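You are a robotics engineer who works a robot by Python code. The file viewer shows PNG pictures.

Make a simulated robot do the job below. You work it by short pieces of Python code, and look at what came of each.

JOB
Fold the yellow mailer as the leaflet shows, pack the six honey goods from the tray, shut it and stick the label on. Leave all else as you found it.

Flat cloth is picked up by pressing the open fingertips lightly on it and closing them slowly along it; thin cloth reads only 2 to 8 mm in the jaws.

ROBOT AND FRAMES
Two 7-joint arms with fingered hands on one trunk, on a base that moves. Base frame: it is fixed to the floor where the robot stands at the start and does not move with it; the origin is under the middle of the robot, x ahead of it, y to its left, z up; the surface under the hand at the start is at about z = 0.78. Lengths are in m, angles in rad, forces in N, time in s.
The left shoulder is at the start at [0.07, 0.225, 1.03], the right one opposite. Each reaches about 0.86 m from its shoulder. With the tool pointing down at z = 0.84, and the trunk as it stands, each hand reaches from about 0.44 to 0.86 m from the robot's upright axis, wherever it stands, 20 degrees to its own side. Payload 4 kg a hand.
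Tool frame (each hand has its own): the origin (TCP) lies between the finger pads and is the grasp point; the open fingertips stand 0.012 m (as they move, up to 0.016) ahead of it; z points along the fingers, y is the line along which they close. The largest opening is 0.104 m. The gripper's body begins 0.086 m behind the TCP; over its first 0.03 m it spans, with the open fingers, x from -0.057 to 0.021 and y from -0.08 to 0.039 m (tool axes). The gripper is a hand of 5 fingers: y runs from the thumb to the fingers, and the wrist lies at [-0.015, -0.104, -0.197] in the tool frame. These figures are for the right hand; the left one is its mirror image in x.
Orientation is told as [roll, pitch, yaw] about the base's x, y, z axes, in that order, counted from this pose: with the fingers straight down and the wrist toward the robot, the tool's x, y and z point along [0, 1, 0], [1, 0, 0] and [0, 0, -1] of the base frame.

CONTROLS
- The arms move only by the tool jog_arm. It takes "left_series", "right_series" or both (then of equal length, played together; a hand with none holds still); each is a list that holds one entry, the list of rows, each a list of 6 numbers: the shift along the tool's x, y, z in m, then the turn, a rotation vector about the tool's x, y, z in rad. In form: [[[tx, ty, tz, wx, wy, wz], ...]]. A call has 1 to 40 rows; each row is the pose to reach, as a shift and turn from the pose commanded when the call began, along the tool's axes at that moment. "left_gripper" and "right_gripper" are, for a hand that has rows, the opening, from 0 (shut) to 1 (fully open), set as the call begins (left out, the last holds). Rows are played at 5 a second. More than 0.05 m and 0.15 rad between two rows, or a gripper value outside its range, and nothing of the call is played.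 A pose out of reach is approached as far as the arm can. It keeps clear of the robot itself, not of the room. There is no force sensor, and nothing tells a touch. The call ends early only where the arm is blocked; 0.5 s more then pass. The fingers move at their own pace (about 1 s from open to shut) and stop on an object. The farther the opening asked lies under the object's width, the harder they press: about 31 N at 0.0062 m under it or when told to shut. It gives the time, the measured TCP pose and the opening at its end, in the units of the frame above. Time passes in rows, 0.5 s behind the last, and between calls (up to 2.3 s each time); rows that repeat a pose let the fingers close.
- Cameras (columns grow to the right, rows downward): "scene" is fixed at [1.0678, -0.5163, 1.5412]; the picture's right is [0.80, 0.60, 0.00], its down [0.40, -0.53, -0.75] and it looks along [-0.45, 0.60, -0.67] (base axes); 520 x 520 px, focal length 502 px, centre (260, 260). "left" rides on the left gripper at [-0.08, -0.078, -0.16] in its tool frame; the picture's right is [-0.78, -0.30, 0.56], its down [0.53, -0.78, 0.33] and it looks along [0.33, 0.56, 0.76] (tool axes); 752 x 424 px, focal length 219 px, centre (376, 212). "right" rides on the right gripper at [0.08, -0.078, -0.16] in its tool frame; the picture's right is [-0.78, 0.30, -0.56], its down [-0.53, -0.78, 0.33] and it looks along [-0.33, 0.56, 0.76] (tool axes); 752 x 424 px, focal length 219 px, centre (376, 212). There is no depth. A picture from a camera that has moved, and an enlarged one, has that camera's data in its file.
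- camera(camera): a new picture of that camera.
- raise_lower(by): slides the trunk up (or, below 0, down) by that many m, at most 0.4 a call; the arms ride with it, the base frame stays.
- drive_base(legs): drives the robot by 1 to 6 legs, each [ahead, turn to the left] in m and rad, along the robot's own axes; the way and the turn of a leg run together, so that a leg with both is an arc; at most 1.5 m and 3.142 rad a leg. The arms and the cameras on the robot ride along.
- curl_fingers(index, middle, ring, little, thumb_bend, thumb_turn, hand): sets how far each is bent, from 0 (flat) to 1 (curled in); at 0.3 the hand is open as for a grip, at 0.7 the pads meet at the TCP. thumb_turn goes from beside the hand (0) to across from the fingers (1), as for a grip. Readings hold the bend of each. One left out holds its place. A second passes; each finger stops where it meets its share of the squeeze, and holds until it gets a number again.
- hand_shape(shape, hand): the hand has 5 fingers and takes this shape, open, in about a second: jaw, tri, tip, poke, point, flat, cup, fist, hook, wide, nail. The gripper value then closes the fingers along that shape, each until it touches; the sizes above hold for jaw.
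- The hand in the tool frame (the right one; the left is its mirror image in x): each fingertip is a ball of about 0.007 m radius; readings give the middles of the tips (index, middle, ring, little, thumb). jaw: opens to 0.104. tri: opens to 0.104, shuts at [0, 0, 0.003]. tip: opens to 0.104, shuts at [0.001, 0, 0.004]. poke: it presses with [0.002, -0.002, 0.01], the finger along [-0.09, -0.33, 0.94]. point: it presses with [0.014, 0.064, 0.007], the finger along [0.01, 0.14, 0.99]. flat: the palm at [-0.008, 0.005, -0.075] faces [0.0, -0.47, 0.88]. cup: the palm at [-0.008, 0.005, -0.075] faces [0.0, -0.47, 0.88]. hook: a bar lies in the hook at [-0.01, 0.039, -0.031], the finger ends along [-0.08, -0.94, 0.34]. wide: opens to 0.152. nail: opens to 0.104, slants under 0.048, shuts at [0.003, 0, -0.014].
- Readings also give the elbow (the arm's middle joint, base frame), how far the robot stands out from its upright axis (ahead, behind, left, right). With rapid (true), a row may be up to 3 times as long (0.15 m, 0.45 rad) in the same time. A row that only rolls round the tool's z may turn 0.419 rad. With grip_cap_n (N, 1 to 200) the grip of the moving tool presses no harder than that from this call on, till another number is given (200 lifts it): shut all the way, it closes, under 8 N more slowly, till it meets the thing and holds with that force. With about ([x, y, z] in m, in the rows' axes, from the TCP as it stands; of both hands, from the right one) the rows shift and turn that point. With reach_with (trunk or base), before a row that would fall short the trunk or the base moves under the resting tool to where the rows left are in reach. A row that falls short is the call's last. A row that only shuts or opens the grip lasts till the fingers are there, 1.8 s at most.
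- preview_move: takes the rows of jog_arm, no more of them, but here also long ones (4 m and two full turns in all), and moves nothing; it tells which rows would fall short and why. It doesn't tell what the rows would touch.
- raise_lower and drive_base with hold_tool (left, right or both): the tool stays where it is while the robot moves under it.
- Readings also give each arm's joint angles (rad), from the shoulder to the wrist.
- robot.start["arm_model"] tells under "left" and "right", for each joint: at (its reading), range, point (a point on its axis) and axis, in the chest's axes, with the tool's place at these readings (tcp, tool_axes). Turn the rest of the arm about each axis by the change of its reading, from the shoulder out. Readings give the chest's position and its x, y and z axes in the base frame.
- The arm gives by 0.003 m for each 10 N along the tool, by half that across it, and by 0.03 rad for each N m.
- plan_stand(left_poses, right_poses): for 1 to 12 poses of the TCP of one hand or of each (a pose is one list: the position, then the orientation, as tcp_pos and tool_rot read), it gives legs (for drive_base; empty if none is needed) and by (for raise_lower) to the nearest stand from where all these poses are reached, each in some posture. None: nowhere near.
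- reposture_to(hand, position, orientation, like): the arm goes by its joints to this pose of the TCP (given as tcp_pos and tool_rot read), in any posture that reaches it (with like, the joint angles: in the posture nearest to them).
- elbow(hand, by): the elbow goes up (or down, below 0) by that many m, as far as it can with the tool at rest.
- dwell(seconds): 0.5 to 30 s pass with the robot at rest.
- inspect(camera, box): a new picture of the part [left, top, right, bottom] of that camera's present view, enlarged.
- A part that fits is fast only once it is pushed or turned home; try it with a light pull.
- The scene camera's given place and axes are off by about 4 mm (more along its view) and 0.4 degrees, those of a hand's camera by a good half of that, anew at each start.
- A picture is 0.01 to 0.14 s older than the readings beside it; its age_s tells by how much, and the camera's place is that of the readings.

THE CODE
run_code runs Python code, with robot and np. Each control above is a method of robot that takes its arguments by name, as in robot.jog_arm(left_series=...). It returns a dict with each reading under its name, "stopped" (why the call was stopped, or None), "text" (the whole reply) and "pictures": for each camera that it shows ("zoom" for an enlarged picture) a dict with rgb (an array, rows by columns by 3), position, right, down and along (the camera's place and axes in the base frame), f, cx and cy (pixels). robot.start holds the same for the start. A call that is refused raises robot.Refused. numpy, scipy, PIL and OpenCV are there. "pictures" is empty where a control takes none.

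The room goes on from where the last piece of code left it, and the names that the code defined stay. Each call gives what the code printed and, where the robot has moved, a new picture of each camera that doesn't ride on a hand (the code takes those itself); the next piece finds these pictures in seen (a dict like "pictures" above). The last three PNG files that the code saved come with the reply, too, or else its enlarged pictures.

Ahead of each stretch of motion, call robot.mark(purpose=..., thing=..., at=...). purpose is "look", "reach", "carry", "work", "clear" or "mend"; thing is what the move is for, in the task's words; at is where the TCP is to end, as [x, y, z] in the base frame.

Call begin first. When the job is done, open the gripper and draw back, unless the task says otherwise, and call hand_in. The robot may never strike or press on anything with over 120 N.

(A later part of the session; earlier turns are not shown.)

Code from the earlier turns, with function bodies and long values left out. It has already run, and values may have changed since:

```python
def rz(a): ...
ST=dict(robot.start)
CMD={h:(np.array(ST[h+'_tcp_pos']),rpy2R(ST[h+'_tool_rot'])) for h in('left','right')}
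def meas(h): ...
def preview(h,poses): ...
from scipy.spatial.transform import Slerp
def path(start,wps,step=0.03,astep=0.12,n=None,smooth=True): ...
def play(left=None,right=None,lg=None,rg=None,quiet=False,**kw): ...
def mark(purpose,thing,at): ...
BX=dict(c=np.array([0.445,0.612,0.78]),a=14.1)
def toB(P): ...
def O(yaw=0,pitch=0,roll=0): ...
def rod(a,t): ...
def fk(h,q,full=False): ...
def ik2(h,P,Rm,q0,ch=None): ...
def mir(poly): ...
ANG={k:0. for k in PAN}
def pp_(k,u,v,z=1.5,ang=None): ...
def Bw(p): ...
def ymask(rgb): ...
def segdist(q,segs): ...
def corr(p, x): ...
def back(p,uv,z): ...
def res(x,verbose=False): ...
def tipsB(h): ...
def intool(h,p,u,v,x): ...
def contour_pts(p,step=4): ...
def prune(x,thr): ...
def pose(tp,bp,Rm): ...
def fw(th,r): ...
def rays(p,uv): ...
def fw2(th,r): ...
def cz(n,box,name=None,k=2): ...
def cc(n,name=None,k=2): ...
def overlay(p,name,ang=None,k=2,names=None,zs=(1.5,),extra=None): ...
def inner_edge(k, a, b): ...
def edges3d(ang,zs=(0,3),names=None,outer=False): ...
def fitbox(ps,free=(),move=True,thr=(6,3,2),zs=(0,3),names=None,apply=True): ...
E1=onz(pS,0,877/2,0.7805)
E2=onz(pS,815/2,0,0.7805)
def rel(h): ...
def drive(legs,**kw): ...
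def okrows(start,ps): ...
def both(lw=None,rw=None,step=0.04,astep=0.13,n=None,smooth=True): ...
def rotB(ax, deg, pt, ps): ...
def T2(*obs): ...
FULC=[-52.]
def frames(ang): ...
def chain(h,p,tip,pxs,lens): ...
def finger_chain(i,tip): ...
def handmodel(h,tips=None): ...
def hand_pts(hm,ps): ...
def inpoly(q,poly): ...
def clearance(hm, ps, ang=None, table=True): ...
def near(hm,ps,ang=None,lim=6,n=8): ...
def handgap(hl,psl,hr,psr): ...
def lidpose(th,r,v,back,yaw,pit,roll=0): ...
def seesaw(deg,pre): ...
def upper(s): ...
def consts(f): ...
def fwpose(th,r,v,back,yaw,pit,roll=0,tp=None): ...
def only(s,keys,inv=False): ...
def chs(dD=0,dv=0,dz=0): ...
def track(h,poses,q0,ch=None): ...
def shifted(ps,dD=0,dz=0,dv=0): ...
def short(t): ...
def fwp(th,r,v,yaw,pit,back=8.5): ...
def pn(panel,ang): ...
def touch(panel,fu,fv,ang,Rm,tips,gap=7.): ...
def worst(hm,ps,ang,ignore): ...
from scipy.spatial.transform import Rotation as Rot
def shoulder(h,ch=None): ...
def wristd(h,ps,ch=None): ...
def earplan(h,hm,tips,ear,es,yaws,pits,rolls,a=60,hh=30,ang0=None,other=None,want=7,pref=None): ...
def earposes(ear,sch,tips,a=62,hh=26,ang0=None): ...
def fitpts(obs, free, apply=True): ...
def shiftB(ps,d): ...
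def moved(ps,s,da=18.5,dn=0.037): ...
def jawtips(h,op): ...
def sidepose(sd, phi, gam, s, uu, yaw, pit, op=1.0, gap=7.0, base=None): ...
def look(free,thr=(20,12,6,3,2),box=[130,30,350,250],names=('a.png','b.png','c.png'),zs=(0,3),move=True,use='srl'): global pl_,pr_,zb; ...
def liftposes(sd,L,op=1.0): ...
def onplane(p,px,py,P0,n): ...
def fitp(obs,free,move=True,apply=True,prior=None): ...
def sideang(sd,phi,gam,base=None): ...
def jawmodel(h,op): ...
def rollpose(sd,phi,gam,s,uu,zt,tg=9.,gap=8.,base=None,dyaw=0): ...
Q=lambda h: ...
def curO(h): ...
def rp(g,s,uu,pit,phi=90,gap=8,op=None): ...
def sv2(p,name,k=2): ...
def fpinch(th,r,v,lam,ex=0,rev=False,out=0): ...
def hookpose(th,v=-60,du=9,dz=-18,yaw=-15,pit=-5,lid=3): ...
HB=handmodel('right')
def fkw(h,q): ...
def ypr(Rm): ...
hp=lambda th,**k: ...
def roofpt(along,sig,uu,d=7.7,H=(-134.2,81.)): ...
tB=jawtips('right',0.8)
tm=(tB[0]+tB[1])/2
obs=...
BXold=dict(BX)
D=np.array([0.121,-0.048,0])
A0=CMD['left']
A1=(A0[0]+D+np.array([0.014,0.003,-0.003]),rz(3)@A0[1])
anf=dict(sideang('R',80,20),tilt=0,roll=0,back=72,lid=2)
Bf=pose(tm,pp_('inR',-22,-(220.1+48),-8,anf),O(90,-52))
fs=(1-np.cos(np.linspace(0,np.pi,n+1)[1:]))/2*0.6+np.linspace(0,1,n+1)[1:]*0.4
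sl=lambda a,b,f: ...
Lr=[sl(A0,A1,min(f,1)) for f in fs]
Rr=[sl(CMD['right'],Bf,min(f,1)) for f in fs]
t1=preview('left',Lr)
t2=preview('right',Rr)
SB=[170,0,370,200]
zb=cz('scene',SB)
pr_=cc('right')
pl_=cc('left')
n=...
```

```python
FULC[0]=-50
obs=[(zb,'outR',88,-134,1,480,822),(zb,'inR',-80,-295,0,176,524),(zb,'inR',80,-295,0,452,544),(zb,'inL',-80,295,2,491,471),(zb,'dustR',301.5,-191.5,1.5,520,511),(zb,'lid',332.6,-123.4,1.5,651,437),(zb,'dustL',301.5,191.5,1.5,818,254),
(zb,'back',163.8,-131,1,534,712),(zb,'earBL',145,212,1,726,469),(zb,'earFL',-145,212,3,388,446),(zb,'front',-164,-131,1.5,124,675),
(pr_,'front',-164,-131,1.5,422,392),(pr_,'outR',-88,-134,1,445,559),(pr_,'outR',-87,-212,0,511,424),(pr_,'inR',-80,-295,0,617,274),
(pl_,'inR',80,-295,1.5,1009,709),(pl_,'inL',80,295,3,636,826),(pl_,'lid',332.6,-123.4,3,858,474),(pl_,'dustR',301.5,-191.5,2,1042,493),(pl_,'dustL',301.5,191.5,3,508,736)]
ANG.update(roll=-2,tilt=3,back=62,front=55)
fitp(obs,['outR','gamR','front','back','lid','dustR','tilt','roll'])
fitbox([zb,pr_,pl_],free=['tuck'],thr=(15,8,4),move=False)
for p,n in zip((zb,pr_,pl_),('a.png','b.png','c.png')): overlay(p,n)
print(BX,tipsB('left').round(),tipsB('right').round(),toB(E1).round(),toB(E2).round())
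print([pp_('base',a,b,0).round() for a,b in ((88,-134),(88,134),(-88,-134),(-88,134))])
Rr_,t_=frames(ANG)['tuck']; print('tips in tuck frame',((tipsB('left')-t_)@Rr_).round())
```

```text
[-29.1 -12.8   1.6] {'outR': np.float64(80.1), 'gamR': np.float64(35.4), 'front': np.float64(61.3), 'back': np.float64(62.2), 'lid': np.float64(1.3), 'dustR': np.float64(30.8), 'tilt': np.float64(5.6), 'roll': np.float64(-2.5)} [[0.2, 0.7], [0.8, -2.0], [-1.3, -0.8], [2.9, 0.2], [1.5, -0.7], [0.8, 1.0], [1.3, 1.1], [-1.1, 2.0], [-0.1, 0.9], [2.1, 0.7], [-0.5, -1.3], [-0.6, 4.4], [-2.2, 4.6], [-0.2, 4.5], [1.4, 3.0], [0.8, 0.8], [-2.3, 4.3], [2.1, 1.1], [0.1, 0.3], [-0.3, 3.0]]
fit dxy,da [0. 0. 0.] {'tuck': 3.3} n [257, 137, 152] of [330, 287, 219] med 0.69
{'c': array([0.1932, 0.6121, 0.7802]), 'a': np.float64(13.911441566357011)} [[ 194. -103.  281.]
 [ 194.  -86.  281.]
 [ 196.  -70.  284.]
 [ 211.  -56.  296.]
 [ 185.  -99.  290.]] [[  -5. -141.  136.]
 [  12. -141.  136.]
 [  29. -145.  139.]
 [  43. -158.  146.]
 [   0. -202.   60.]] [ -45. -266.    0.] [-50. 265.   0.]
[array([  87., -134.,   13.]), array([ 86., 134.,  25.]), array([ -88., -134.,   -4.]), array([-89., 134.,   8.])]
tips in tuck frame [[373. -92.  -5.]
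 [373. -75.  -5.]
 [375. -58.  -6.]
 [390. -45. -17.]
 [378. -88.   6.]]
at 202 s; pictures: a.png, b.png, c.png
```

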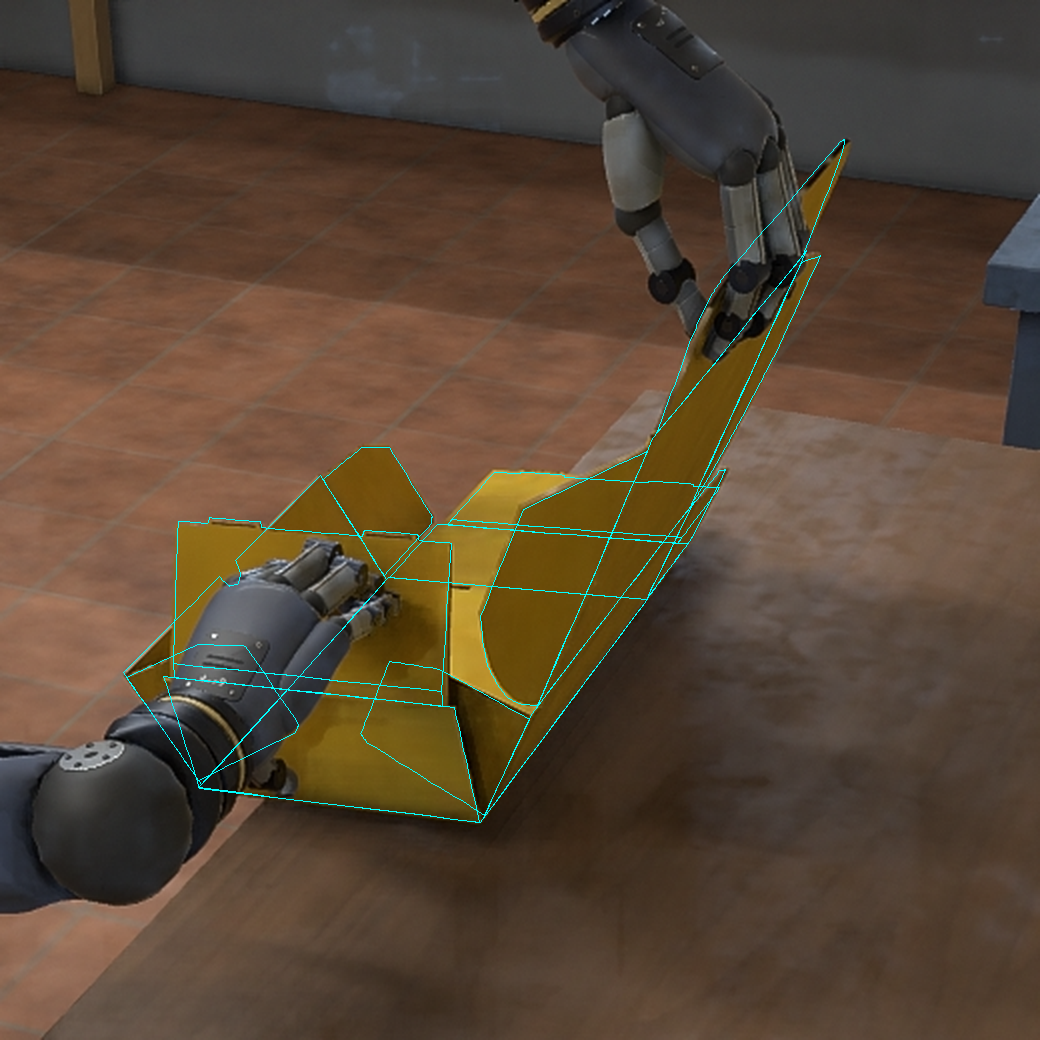

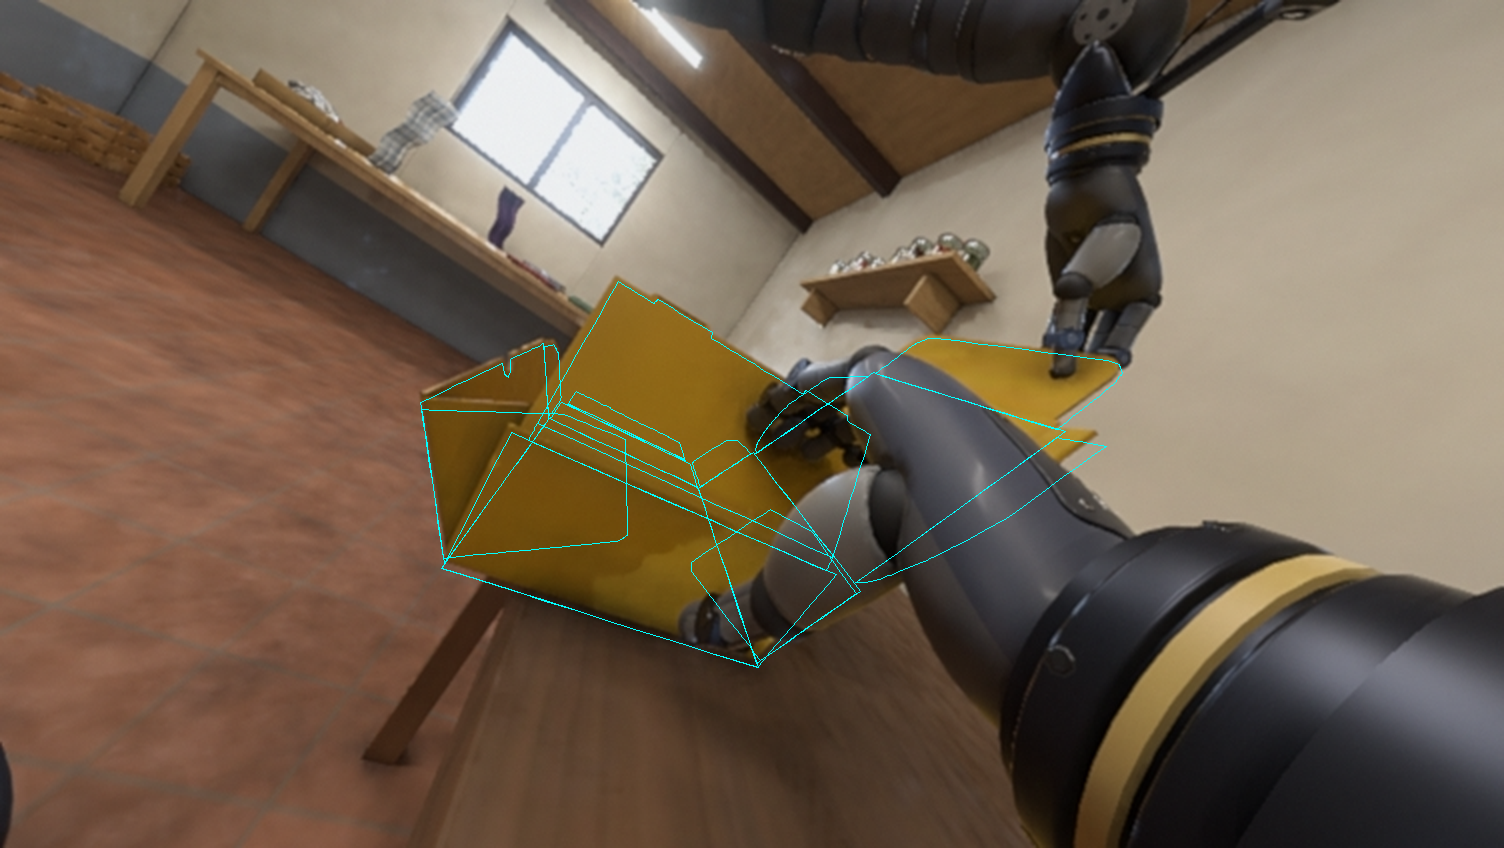

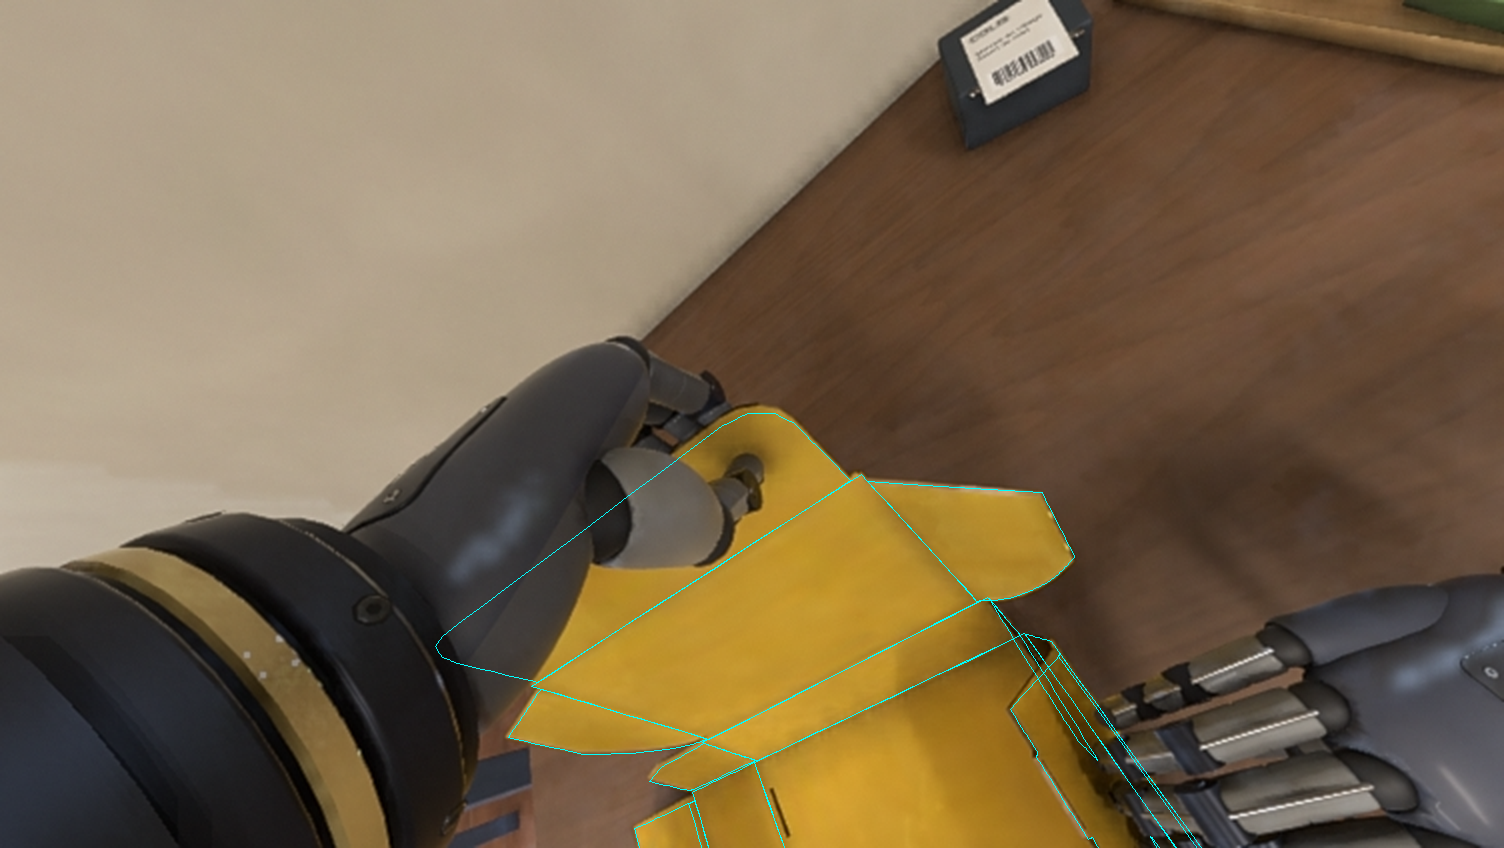

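```python
def panelW(k,an,c,a):
    Rr_,t_=frames(an)[k]; return rz(a)@Rr_, c+rz(a)@t_/1000
R0,p0=panelW('tuck',ANG,BX['c'],BX['a']); Pm,Rm_=meas('left')
grel=(R0.T@(Pm-p0),R0.T@Rm_)
an0=dict(ANG); an1=dict(ANG,tilt=0,roll=0,back=89,lid=7,tuck=5)
c0=BX['c'].copy(); c1=c0+rz(BX['a'])@np.array([0.028,0,0])
Lr=[]
for f in np.linspace(0,1,9)[1:]:
    g=min(1,f*2); h_=np.clip(f*1.5-0.3,0,1)
    an=dict(an0); an.update(tilt=an0['tilt']*(1-h_),roll=an0['roll']*(1-g)-1e-6)
    for k in ('back','lid','tuck'): an[k]=an0[k]+(an1[k]-an0[k])*f
    R_,p_=panelW('tuck',an,c0+(c1-c0)*g,BX['a'])
    Lr.append((p_+R_@grel[0]+np.array([-0.0015,-0.001,0.005-0.004*f]),R_@grel[1]))
for ps in Lr: print(toB(ps[0]).round(),ypr(ps[1]),round(wristd('left',ps)))
t1=preview('left',Lr);print(short(t1),okrows(CMD['left'],Lr))
```

```text
[159. -94. 294.] [-4. -3. -1.] 526
[149. -91. 296.] [-4. -7. -1.] 503
[143. -88. 294.] [ -4. -10.  -1.] 485
[136. -85. 292.] [ -4. -13.  -2.] 466
[122. -85. 289.] [ -4. -16.  -1.] 444
[108. -85. 286.] [ -4. -20.  -1.] 423
[ 94. -85. 282.] [ -4. -23.  -1.] 402
[ 75. -85. 280.] [ -4. -27.  -1.] 376
every row is in reach True
at 202 s; pictures: scene
```

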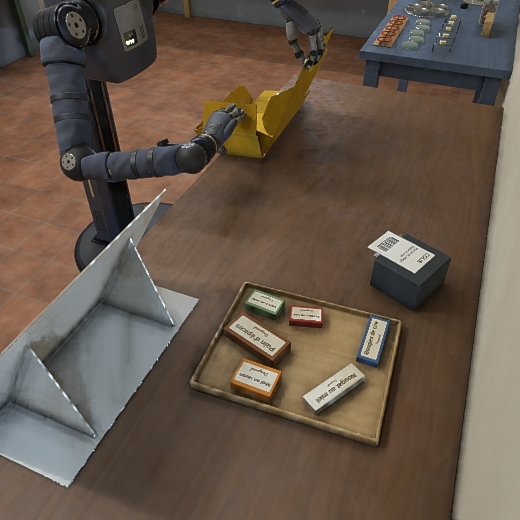

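```python
mark('mend','yellow mailer',Lr[-1][0])
play(left=Lr)
BX['c']=c1; ANG.update(an1); ANG.update(earBR=85,earFR=90)
print(ST['left_bend'],ST['left_fingertips'])
```

```text
left tcp [0.2892 0.5486 1.0615] rpy [ -1.  -27.4   9.9] err mm [2.5 1.2 1.5] deg [-0.3 -0.3  0.2] gap 0.0185 q [ 2.22  0.21 -2.02  2.01  0.86 -1.26  1.98]
[0.58, 0.59, 0.59, 0.49, 0.8, 1.0] [[-0.0054, 0.0229, 0.0035], [0.0109, 0.0217, 0.0031], [0.0278, 0.022, 0.0004], [0.0421, 0.0361, -0.012], [-0.0028, 0.013, -0.0049]]
at 204 s; pictures: scene
```

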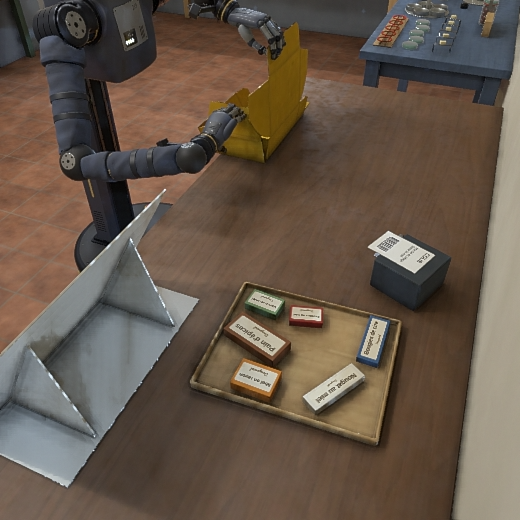

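```python
zb=cz('scene',SB); pr_=cc('right'); pl_=cc('left')
fitbox([zb,pr_,pl_],free=['front','back','lid','tuck','outR','stripR','dustR'],thr=(15,10,6,3))
for p,n in zip((zb,pr_,pl_),('a.png','b.png','c.png')): overlay(p,n)
print(BX,tipsB('left').round(),tipsB('right').round(),toB(E1).round(),toB(E2).round())
```

```text
fit dxy,da [-13.33  -2.43   0.65] {'front': 69.1, 'back': 86.8, 'lid': 6.5, 'tuck': 5.4, 'outR': 76.9, 'stripR': 18.5, 'dustR': 27.6} n [184, 97, 195] of [324, 297, 289] med 0.72
{'c': array([0.207 , 0.6164, 0.7802]), 'a': np.float64(14.565910151438706)} [[ 84. -94. 289.]
 [ 84. -77. 288.]
 [ 85. -60. 291.]
 [ 93. -46. 308.]
 [ 71. -90. 292.]] [[ -22. -141.  137.]
 [  -4. -141.  136.]
 [  13. -144.  139.]
 [  27. -158.  147.]
 [ -17. -202.   60.]] [ -62. -266.    0.] [-61. 265.   0.]
at 204 s; pictures: a.png, b.png, c.png
```

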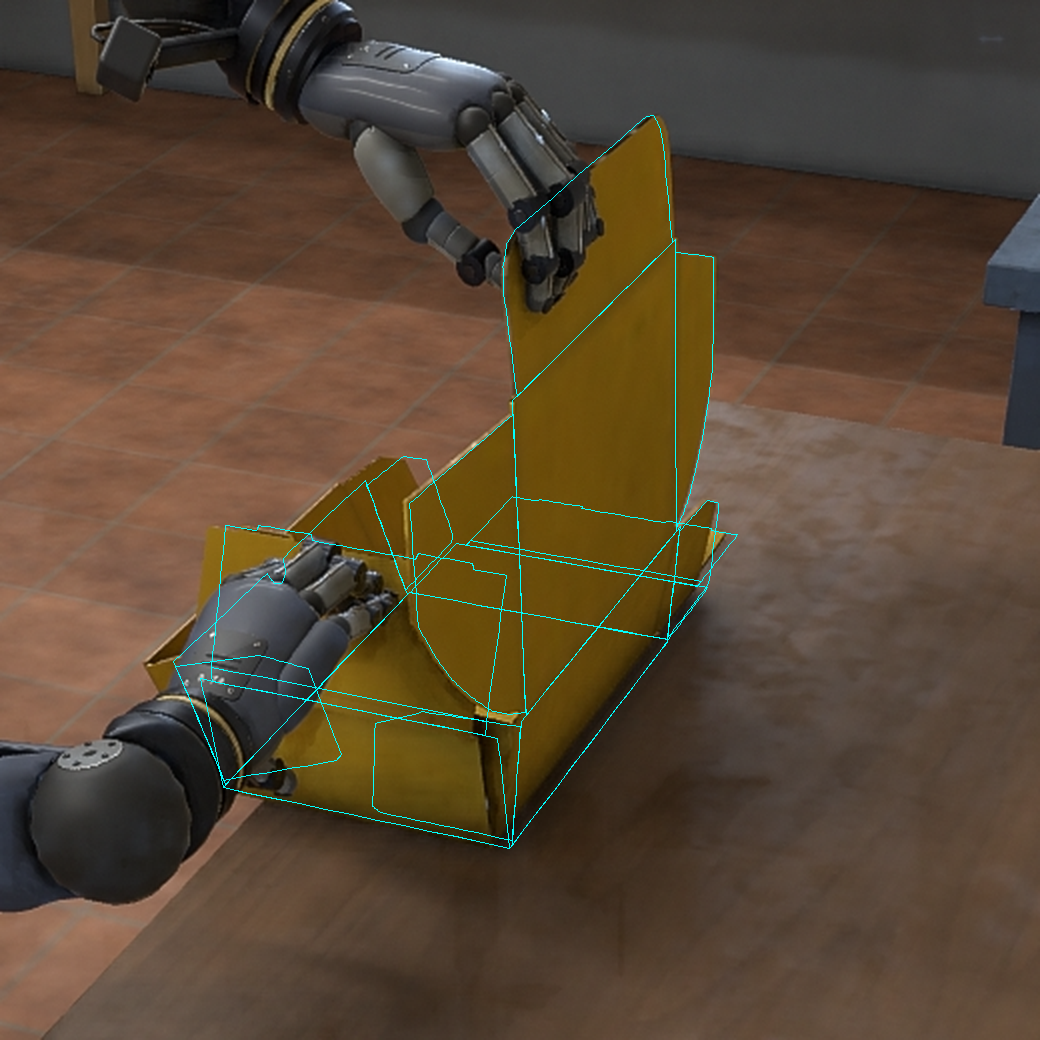

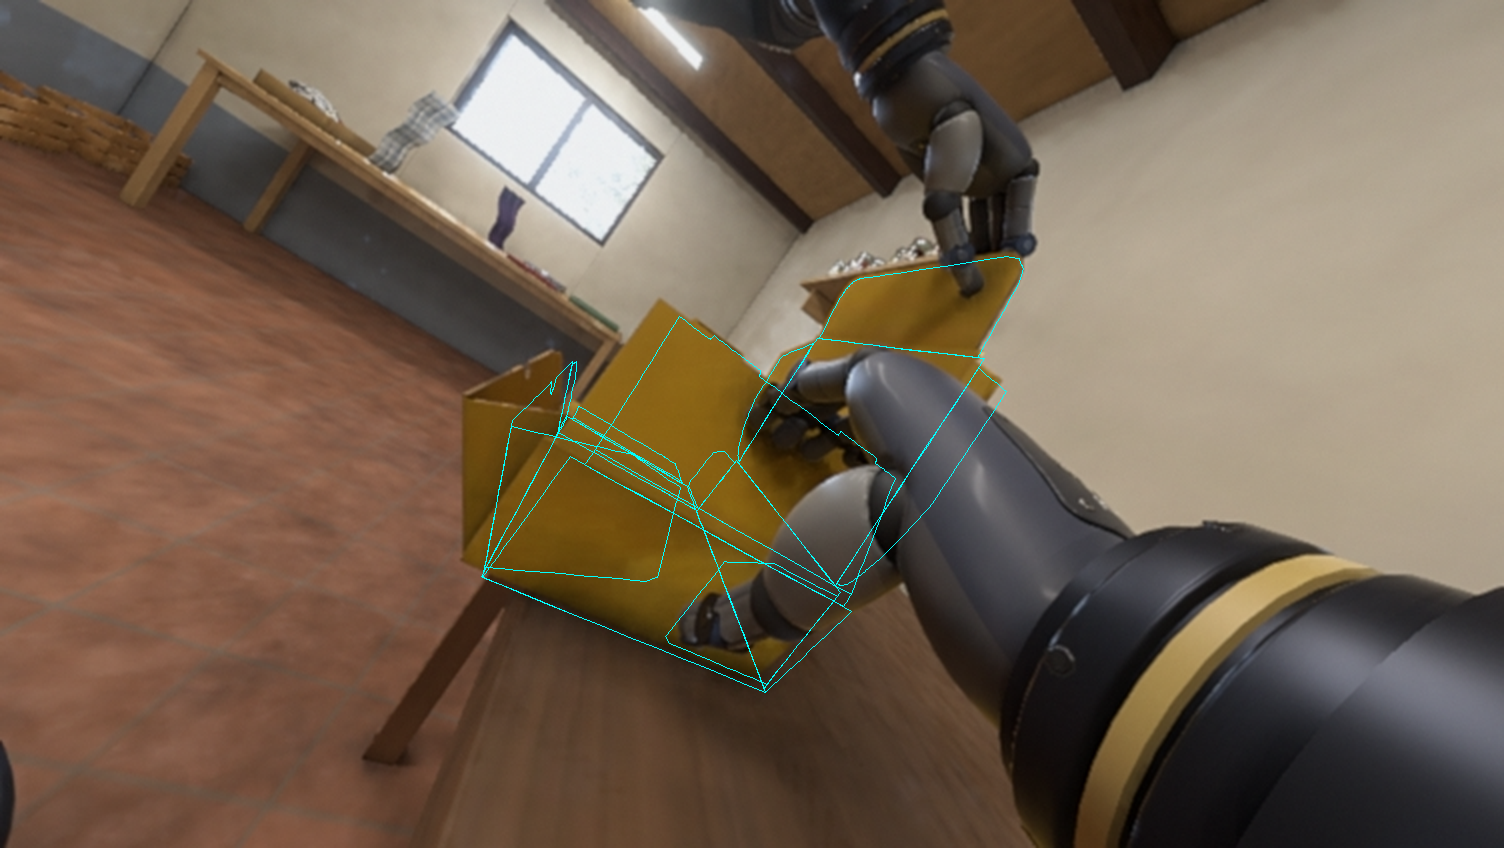

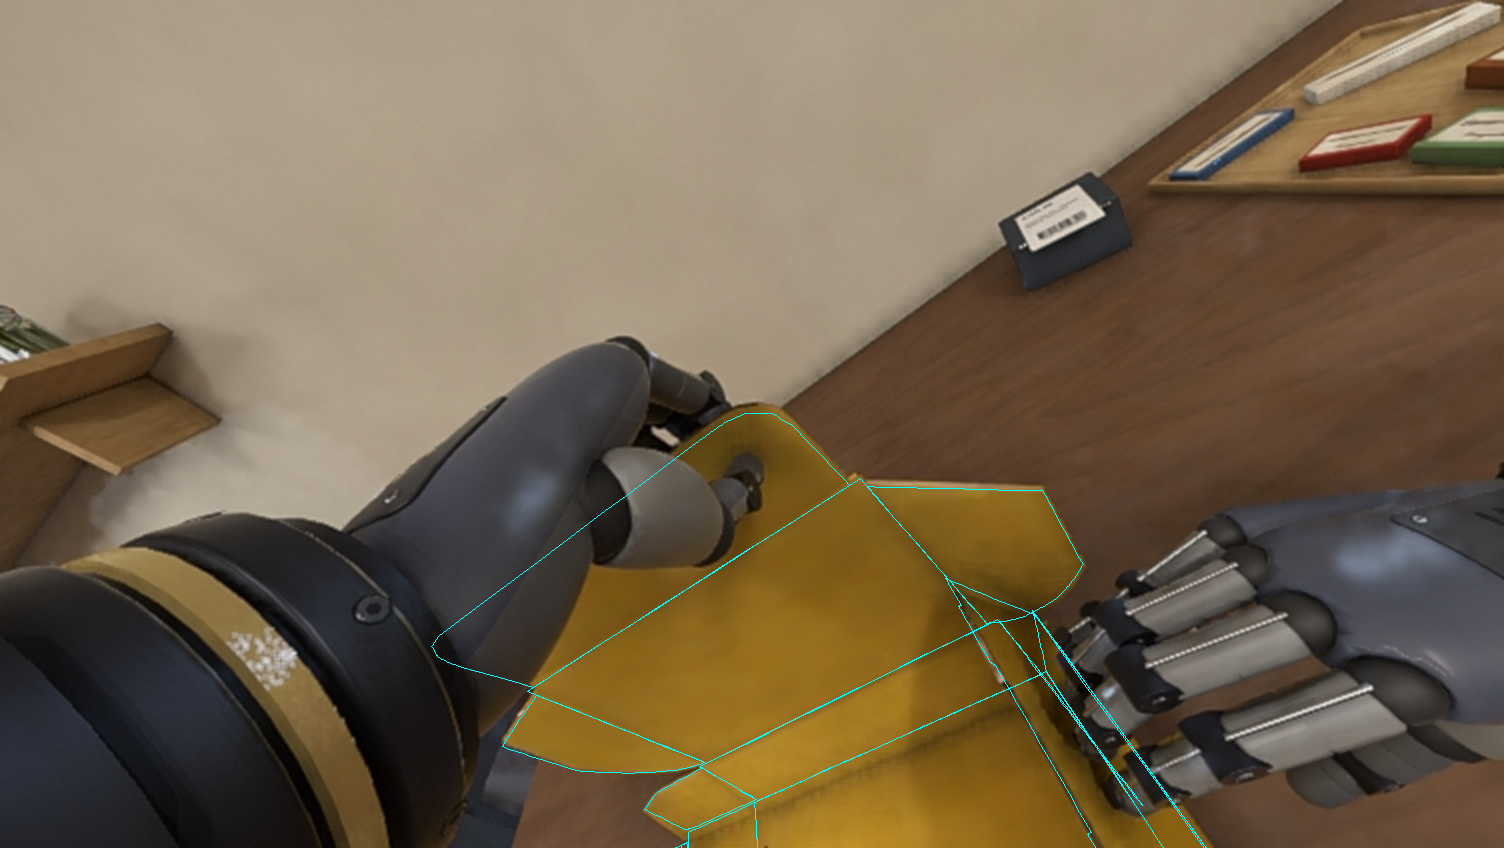

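```python
obs=[(zb,'outR',88,-134,1,497,838),(zb,'inR',-80,-295,0,208,527),(zb,'dustR',301.5,-191.5,1.5,404,501),(zb,'lid',332.6,-123.4,1.5,511,402),(zb,'dustL',301.5,191.5,1.5,716,258),(zb,'lid',332.6,123.4,1.5,676,240),
(zb,'back',163.8,-131,1,520,718),(zb,'earBL',145,212,1,716,503),(zb,'earFL',-145,212,3,403,457),(zb,'front',-164,-131,1.5,144,664),(zb,'inL',80,295,2,726,533),
(pr_,'front',-164,-131,1.5,464,393),(pr_,'outR',-88,-134,1,463,561),(pr_,'inR',-80,-295,0,660,297),(pr_,'outR',88,-134,1,760,680),
(pl_,'lid',332.6,-123.4,3,857,474),(pl_,'dustR',301.5,-191.5,2,1043,488),(pl_,'dustL',301.5,191.5,3,503,745),(pl_,'back',163.8,-131,2,1034,611)]
ANG.update(roll=-0.2,tilt=0.5,back=78,lid=15,front=60); FULC[0]=-50
fitp(obs,['outR','gamR','front','back','lid','dustR','tilt','roll'],apply=False)
ANG.update(roll=0,tilt=0)
fitp(obs,['outR','gamR','front','back','lid','dustR'])
fitbox([zb,pr_,pl_],free=['tuck'],thr=(15,8,4),move=False)
for p,n in zip((zb,pr_,pl_),('a.png','b.png','c.png')): overlay(p,n)
print(BX,tipsB('left').round(),tipsB('right').round(),toB(E1).round(),toB(E2).round())
```

```text
[-7.8 -4.7 -0.3] {'outR': np.float64(73.3), 'gamR': np.float64(41.8), 'front': np.float64(61.6), 'back': np.float64(78.6), 'lid': np.float64(13.8), 'dustR': np.float64(28.8), 'tilt': np.float64(0.8), 'roll': np.float64(0.5)} [[-2.8, 1.9], [-1.5, -1.6], [1.2, -2.4], [0.5, -3.4], [-0.2, -0.2], [0.7, -0.8], [0.2, 0.5], [0.9, 0.9], [1.8, 4.5], [-1.3, -1.5], [-0.8, 0.1], [-0.1, 3.9], [-1.0, 3.6], [0.1, 2.7], [-0.2, 4.3], [1.1, 0.7], [0.1, 0.2], [-0.1, 0.7], [-22.1, 3.0]]
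[-9.  -1.7 -0.3] {'outR': np.float64(74.0), 'gamR': np.float64(37.8), 'front': np.float64(60.6), 'back': np.float64(81.3), 'lid': np.float64(10.8), 'dustR': np.float64(27.9)} [[-1.9, 4.2], [-0.5, -0.7], [2.5, 0.9], [1.5, -0.0], [0.1, 0.3], [1.6, 0.5], [-1.4, 2.5], [-0.3, 0.5], [2.4, 2.2], [-0.3, -1.0], [-0.1, -0.8], [-0.7, 4.8], [-1.3, 3.3], [1.9, 3.7], [-3.9, 5.2], [1.9, 3.2], [-0.1, 2.2], [-0.2, 1.6], [-21.5, 8.4]]
fit dxy,da [0. 0. 0.] {'tuck': 7.6} n [263, 137, 205] of [324, 297, 289] med 0.91
{'c': array([0.1981, 0.6148, 0.7802]), 'a': np.float64(14.29679766980323)} [[ 93. -94. 289.]
 [ 94. -77. 288.]
 [ 94. -60. 291.]
 [102. -46. 308.]
 [ 81. -90. 292.]] [[ -12. -141.  137.]
 [   6. -141.  136.]
 [  22. -145.  139.]
 [  37. -158.  147.]
 [  -7. -203.   60.]] [ -52. -267.    0.] [-53. 264.   0.]
at 204 s; pictures: a.png, b.png, c.png
```

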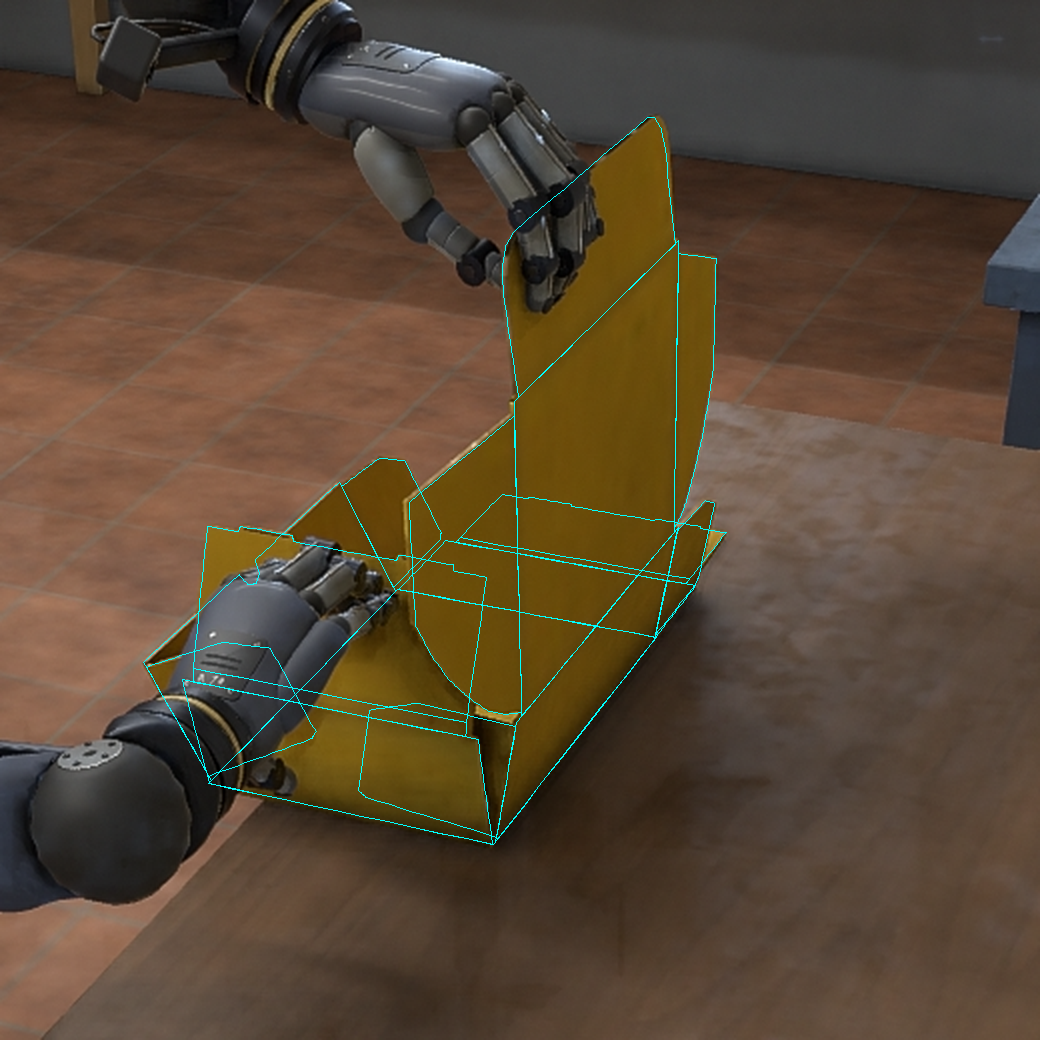

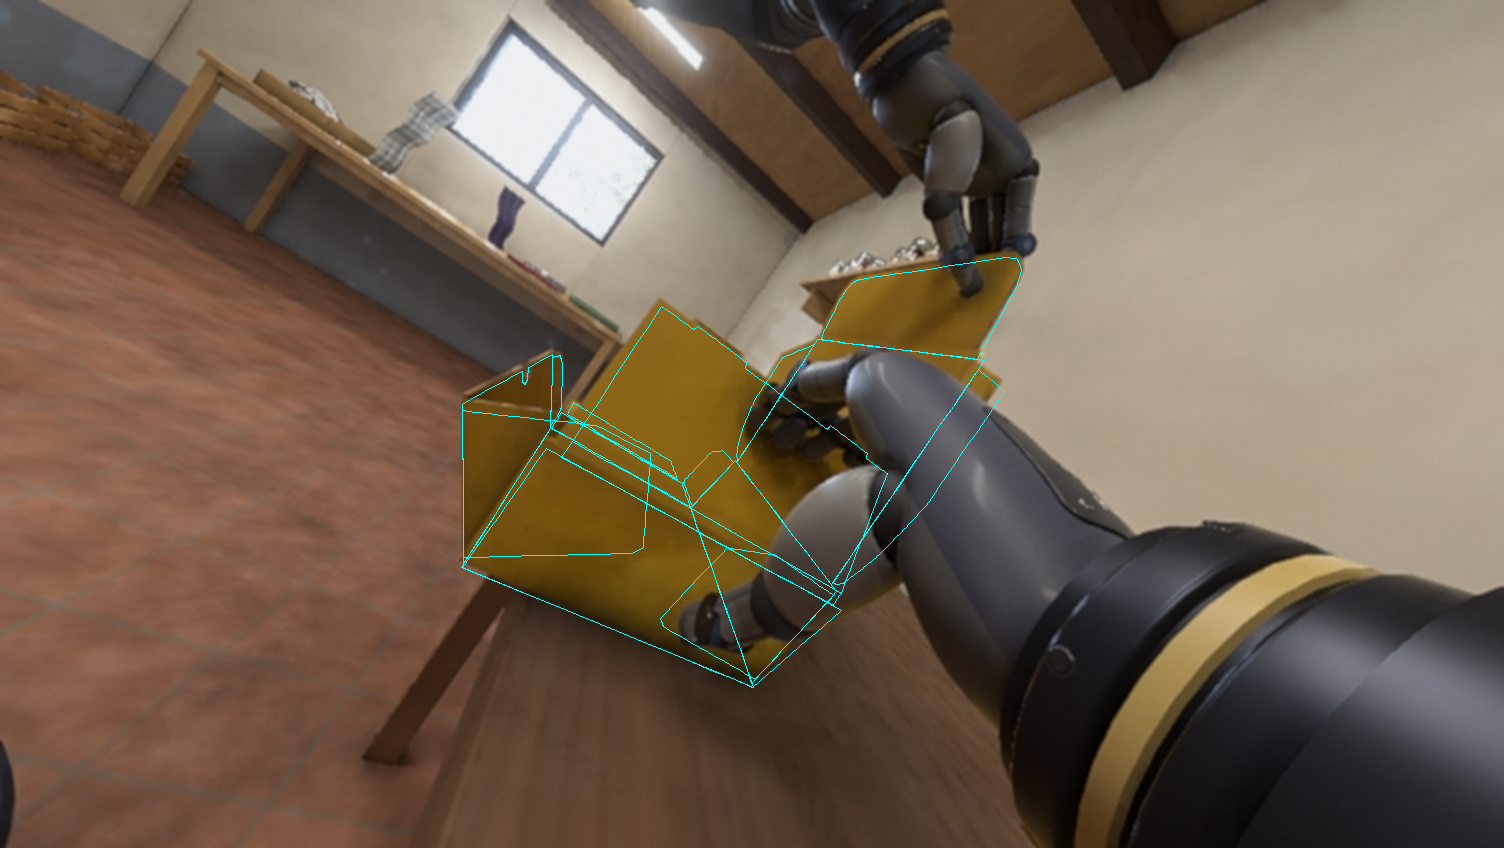

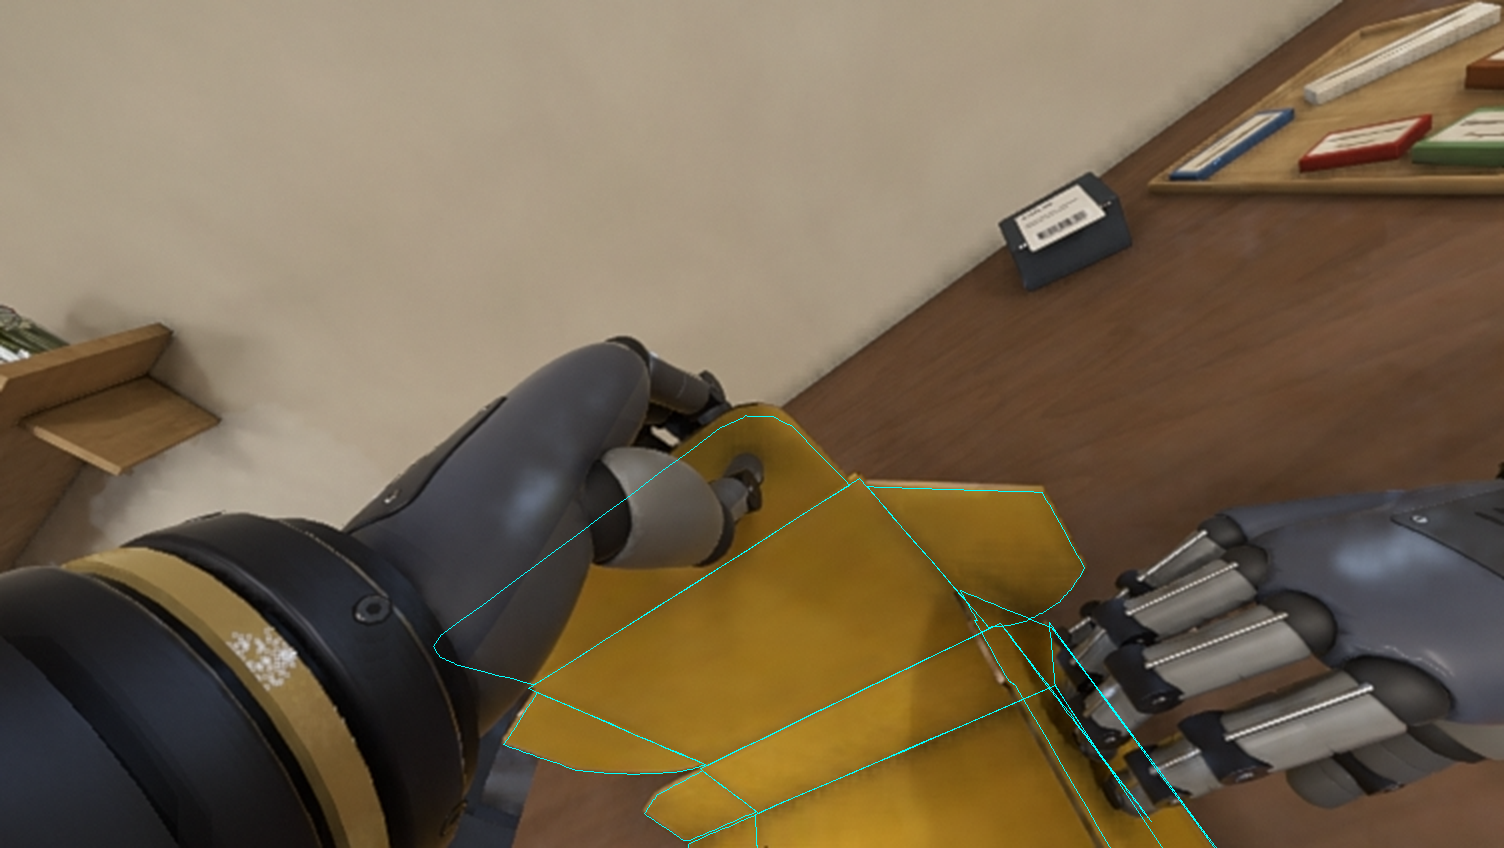

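```python
A0=CMD['left']
Lr=[A0]+[shiftB(rotB([0,-1,0],a,[88,0,3],A0),[0,0,1.2*a/11]) for a in (3,6,9,11)]
Rw=[pose(tm,p,O(90,pt)) for p,pt in [([-22,-130,136],-52),([-26,-105,128.5],-52),([-26,-89,116],-50),([-26,-81,100.5],-48)]]
Rr=path(CMD['right'],Rw[:1],n=3)+[Rw[0]]+path(Rw[0],Rw[1:],n=6)
ane=dict(sideang('R',90,78),back=89,lid=14,earBR=90,earFR=120)
print(toB(Rr[-1][0]+tB@Rr[-1][1].T/1000).round(),near(HB,Rr[-1],ane,lim=15,n=12),'|',near(HB,Rr[4],dict(ane,**{k:sideang('R',80,40)[k] for k in ('outR','stripR','inR')}),lim=15,n=12))
t1=preview('left',Lr);t2=preview('right',Rr);print(short(t1),short(t2),okrows(A0,Lr),okrows(CMD['right'],Rr),wristd('left',Lr[-1]))
if t1.startswith('every') and t2.startswith('every'):
    mark('work','yellow mailer right inner wall',Rr[-1][0])
    play(left=Lr,right=Rr)
    ANG.update(ane)
```

```text
[[ -35.  -81.  101.]
 [ -18.  -81.  100.]
 [  -0.  -83.  104.]
 [  15.  -97.  114.]
 [ -29. -148.   29.]] middleD-inR:-1o indexD-inR:-1o ringD-inR:3o thumbD-outR:3o indexM-inR:13o palm-dustR:14i littleD-inR:14o | middleD-inR:-6o indexD-inR:-6o ringD-inR:-2o littleP-dustR:6i middleM-inR:8o indexM-inR:11o ringM-inR:12o littleD-inR:13o palm-dustR:14i littleM-dustR:15i
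every row is in reach every row is in reach True True 318.7246587059913
left tcp [0.2373 0.5347 1.0534] rpy [  0.2 -38.3   8.9] err mm [1.5 0.2 0.9] deg [-0.3 -0.1 -0.2] gap 0.019 q [ 2.18  0.14 -2.01  2.23  0.66 -1.57  2.19]
right tcp [0.1983 0.4937 0.8491] rpy [ -0.4 -48.2 104.5] err mm [-0.8 -1.5  2.2] deg [ 0.3 -0.2 -0.1] gap 0.0843 q [ 0.27  0.49 -0.32  1.69 -1.18  1.25  1.82]
at 207 s; pictures: scene
```

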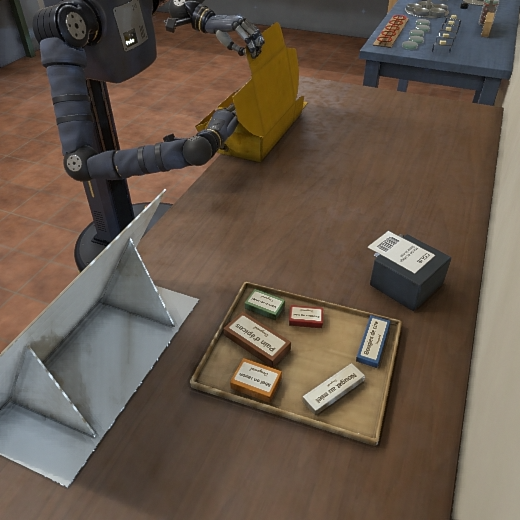

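```python
zb=cz('scene',SB); pr_=cc('right'); pl_=cc('left')
fitbox([zb,pr_,pl_],free=['front','back','lid','tuck','dustR'],thr=(12,8,5,3))
for p,n in zip((zb,pr_,pl_),('a.png','b.png','c.png')): overlay(p,n)
print(BX,tipsB('left').round(),tipsB('right').round(),toB(E1).round(),toB(E2).round())
```

```text
fit dxy,da [-12.13  -2.69  -1.51] {'front': 67.0, 'back': 84.8, 'lid': 17.1, 'tuck': 9.7, 'dustR': 29.9} n [247, 218, 98] of [325, 435, 248] med 0.59
{'c': array([0.1859, 0.6121, 0.7802]), 'a': np.float64(12.791362187597963)} [[ 53. -95. 285.]
 [ 53. -77. 284.]
 [ 52. -61. 287.]
 [ 56. -46. 304.]
 [ 40. -90. 285.]] [[ -21.  -84.  103.]
 [  -4.  -81.  104.]
 [  13.  -84.  106.]
 [  28.  -96.  114.]
 [ -13. -148.   31.]] [ -32. -269.    0.] [-48. 263.   0.]
at 207 s; pictures: a.png, b.png, c.png
```

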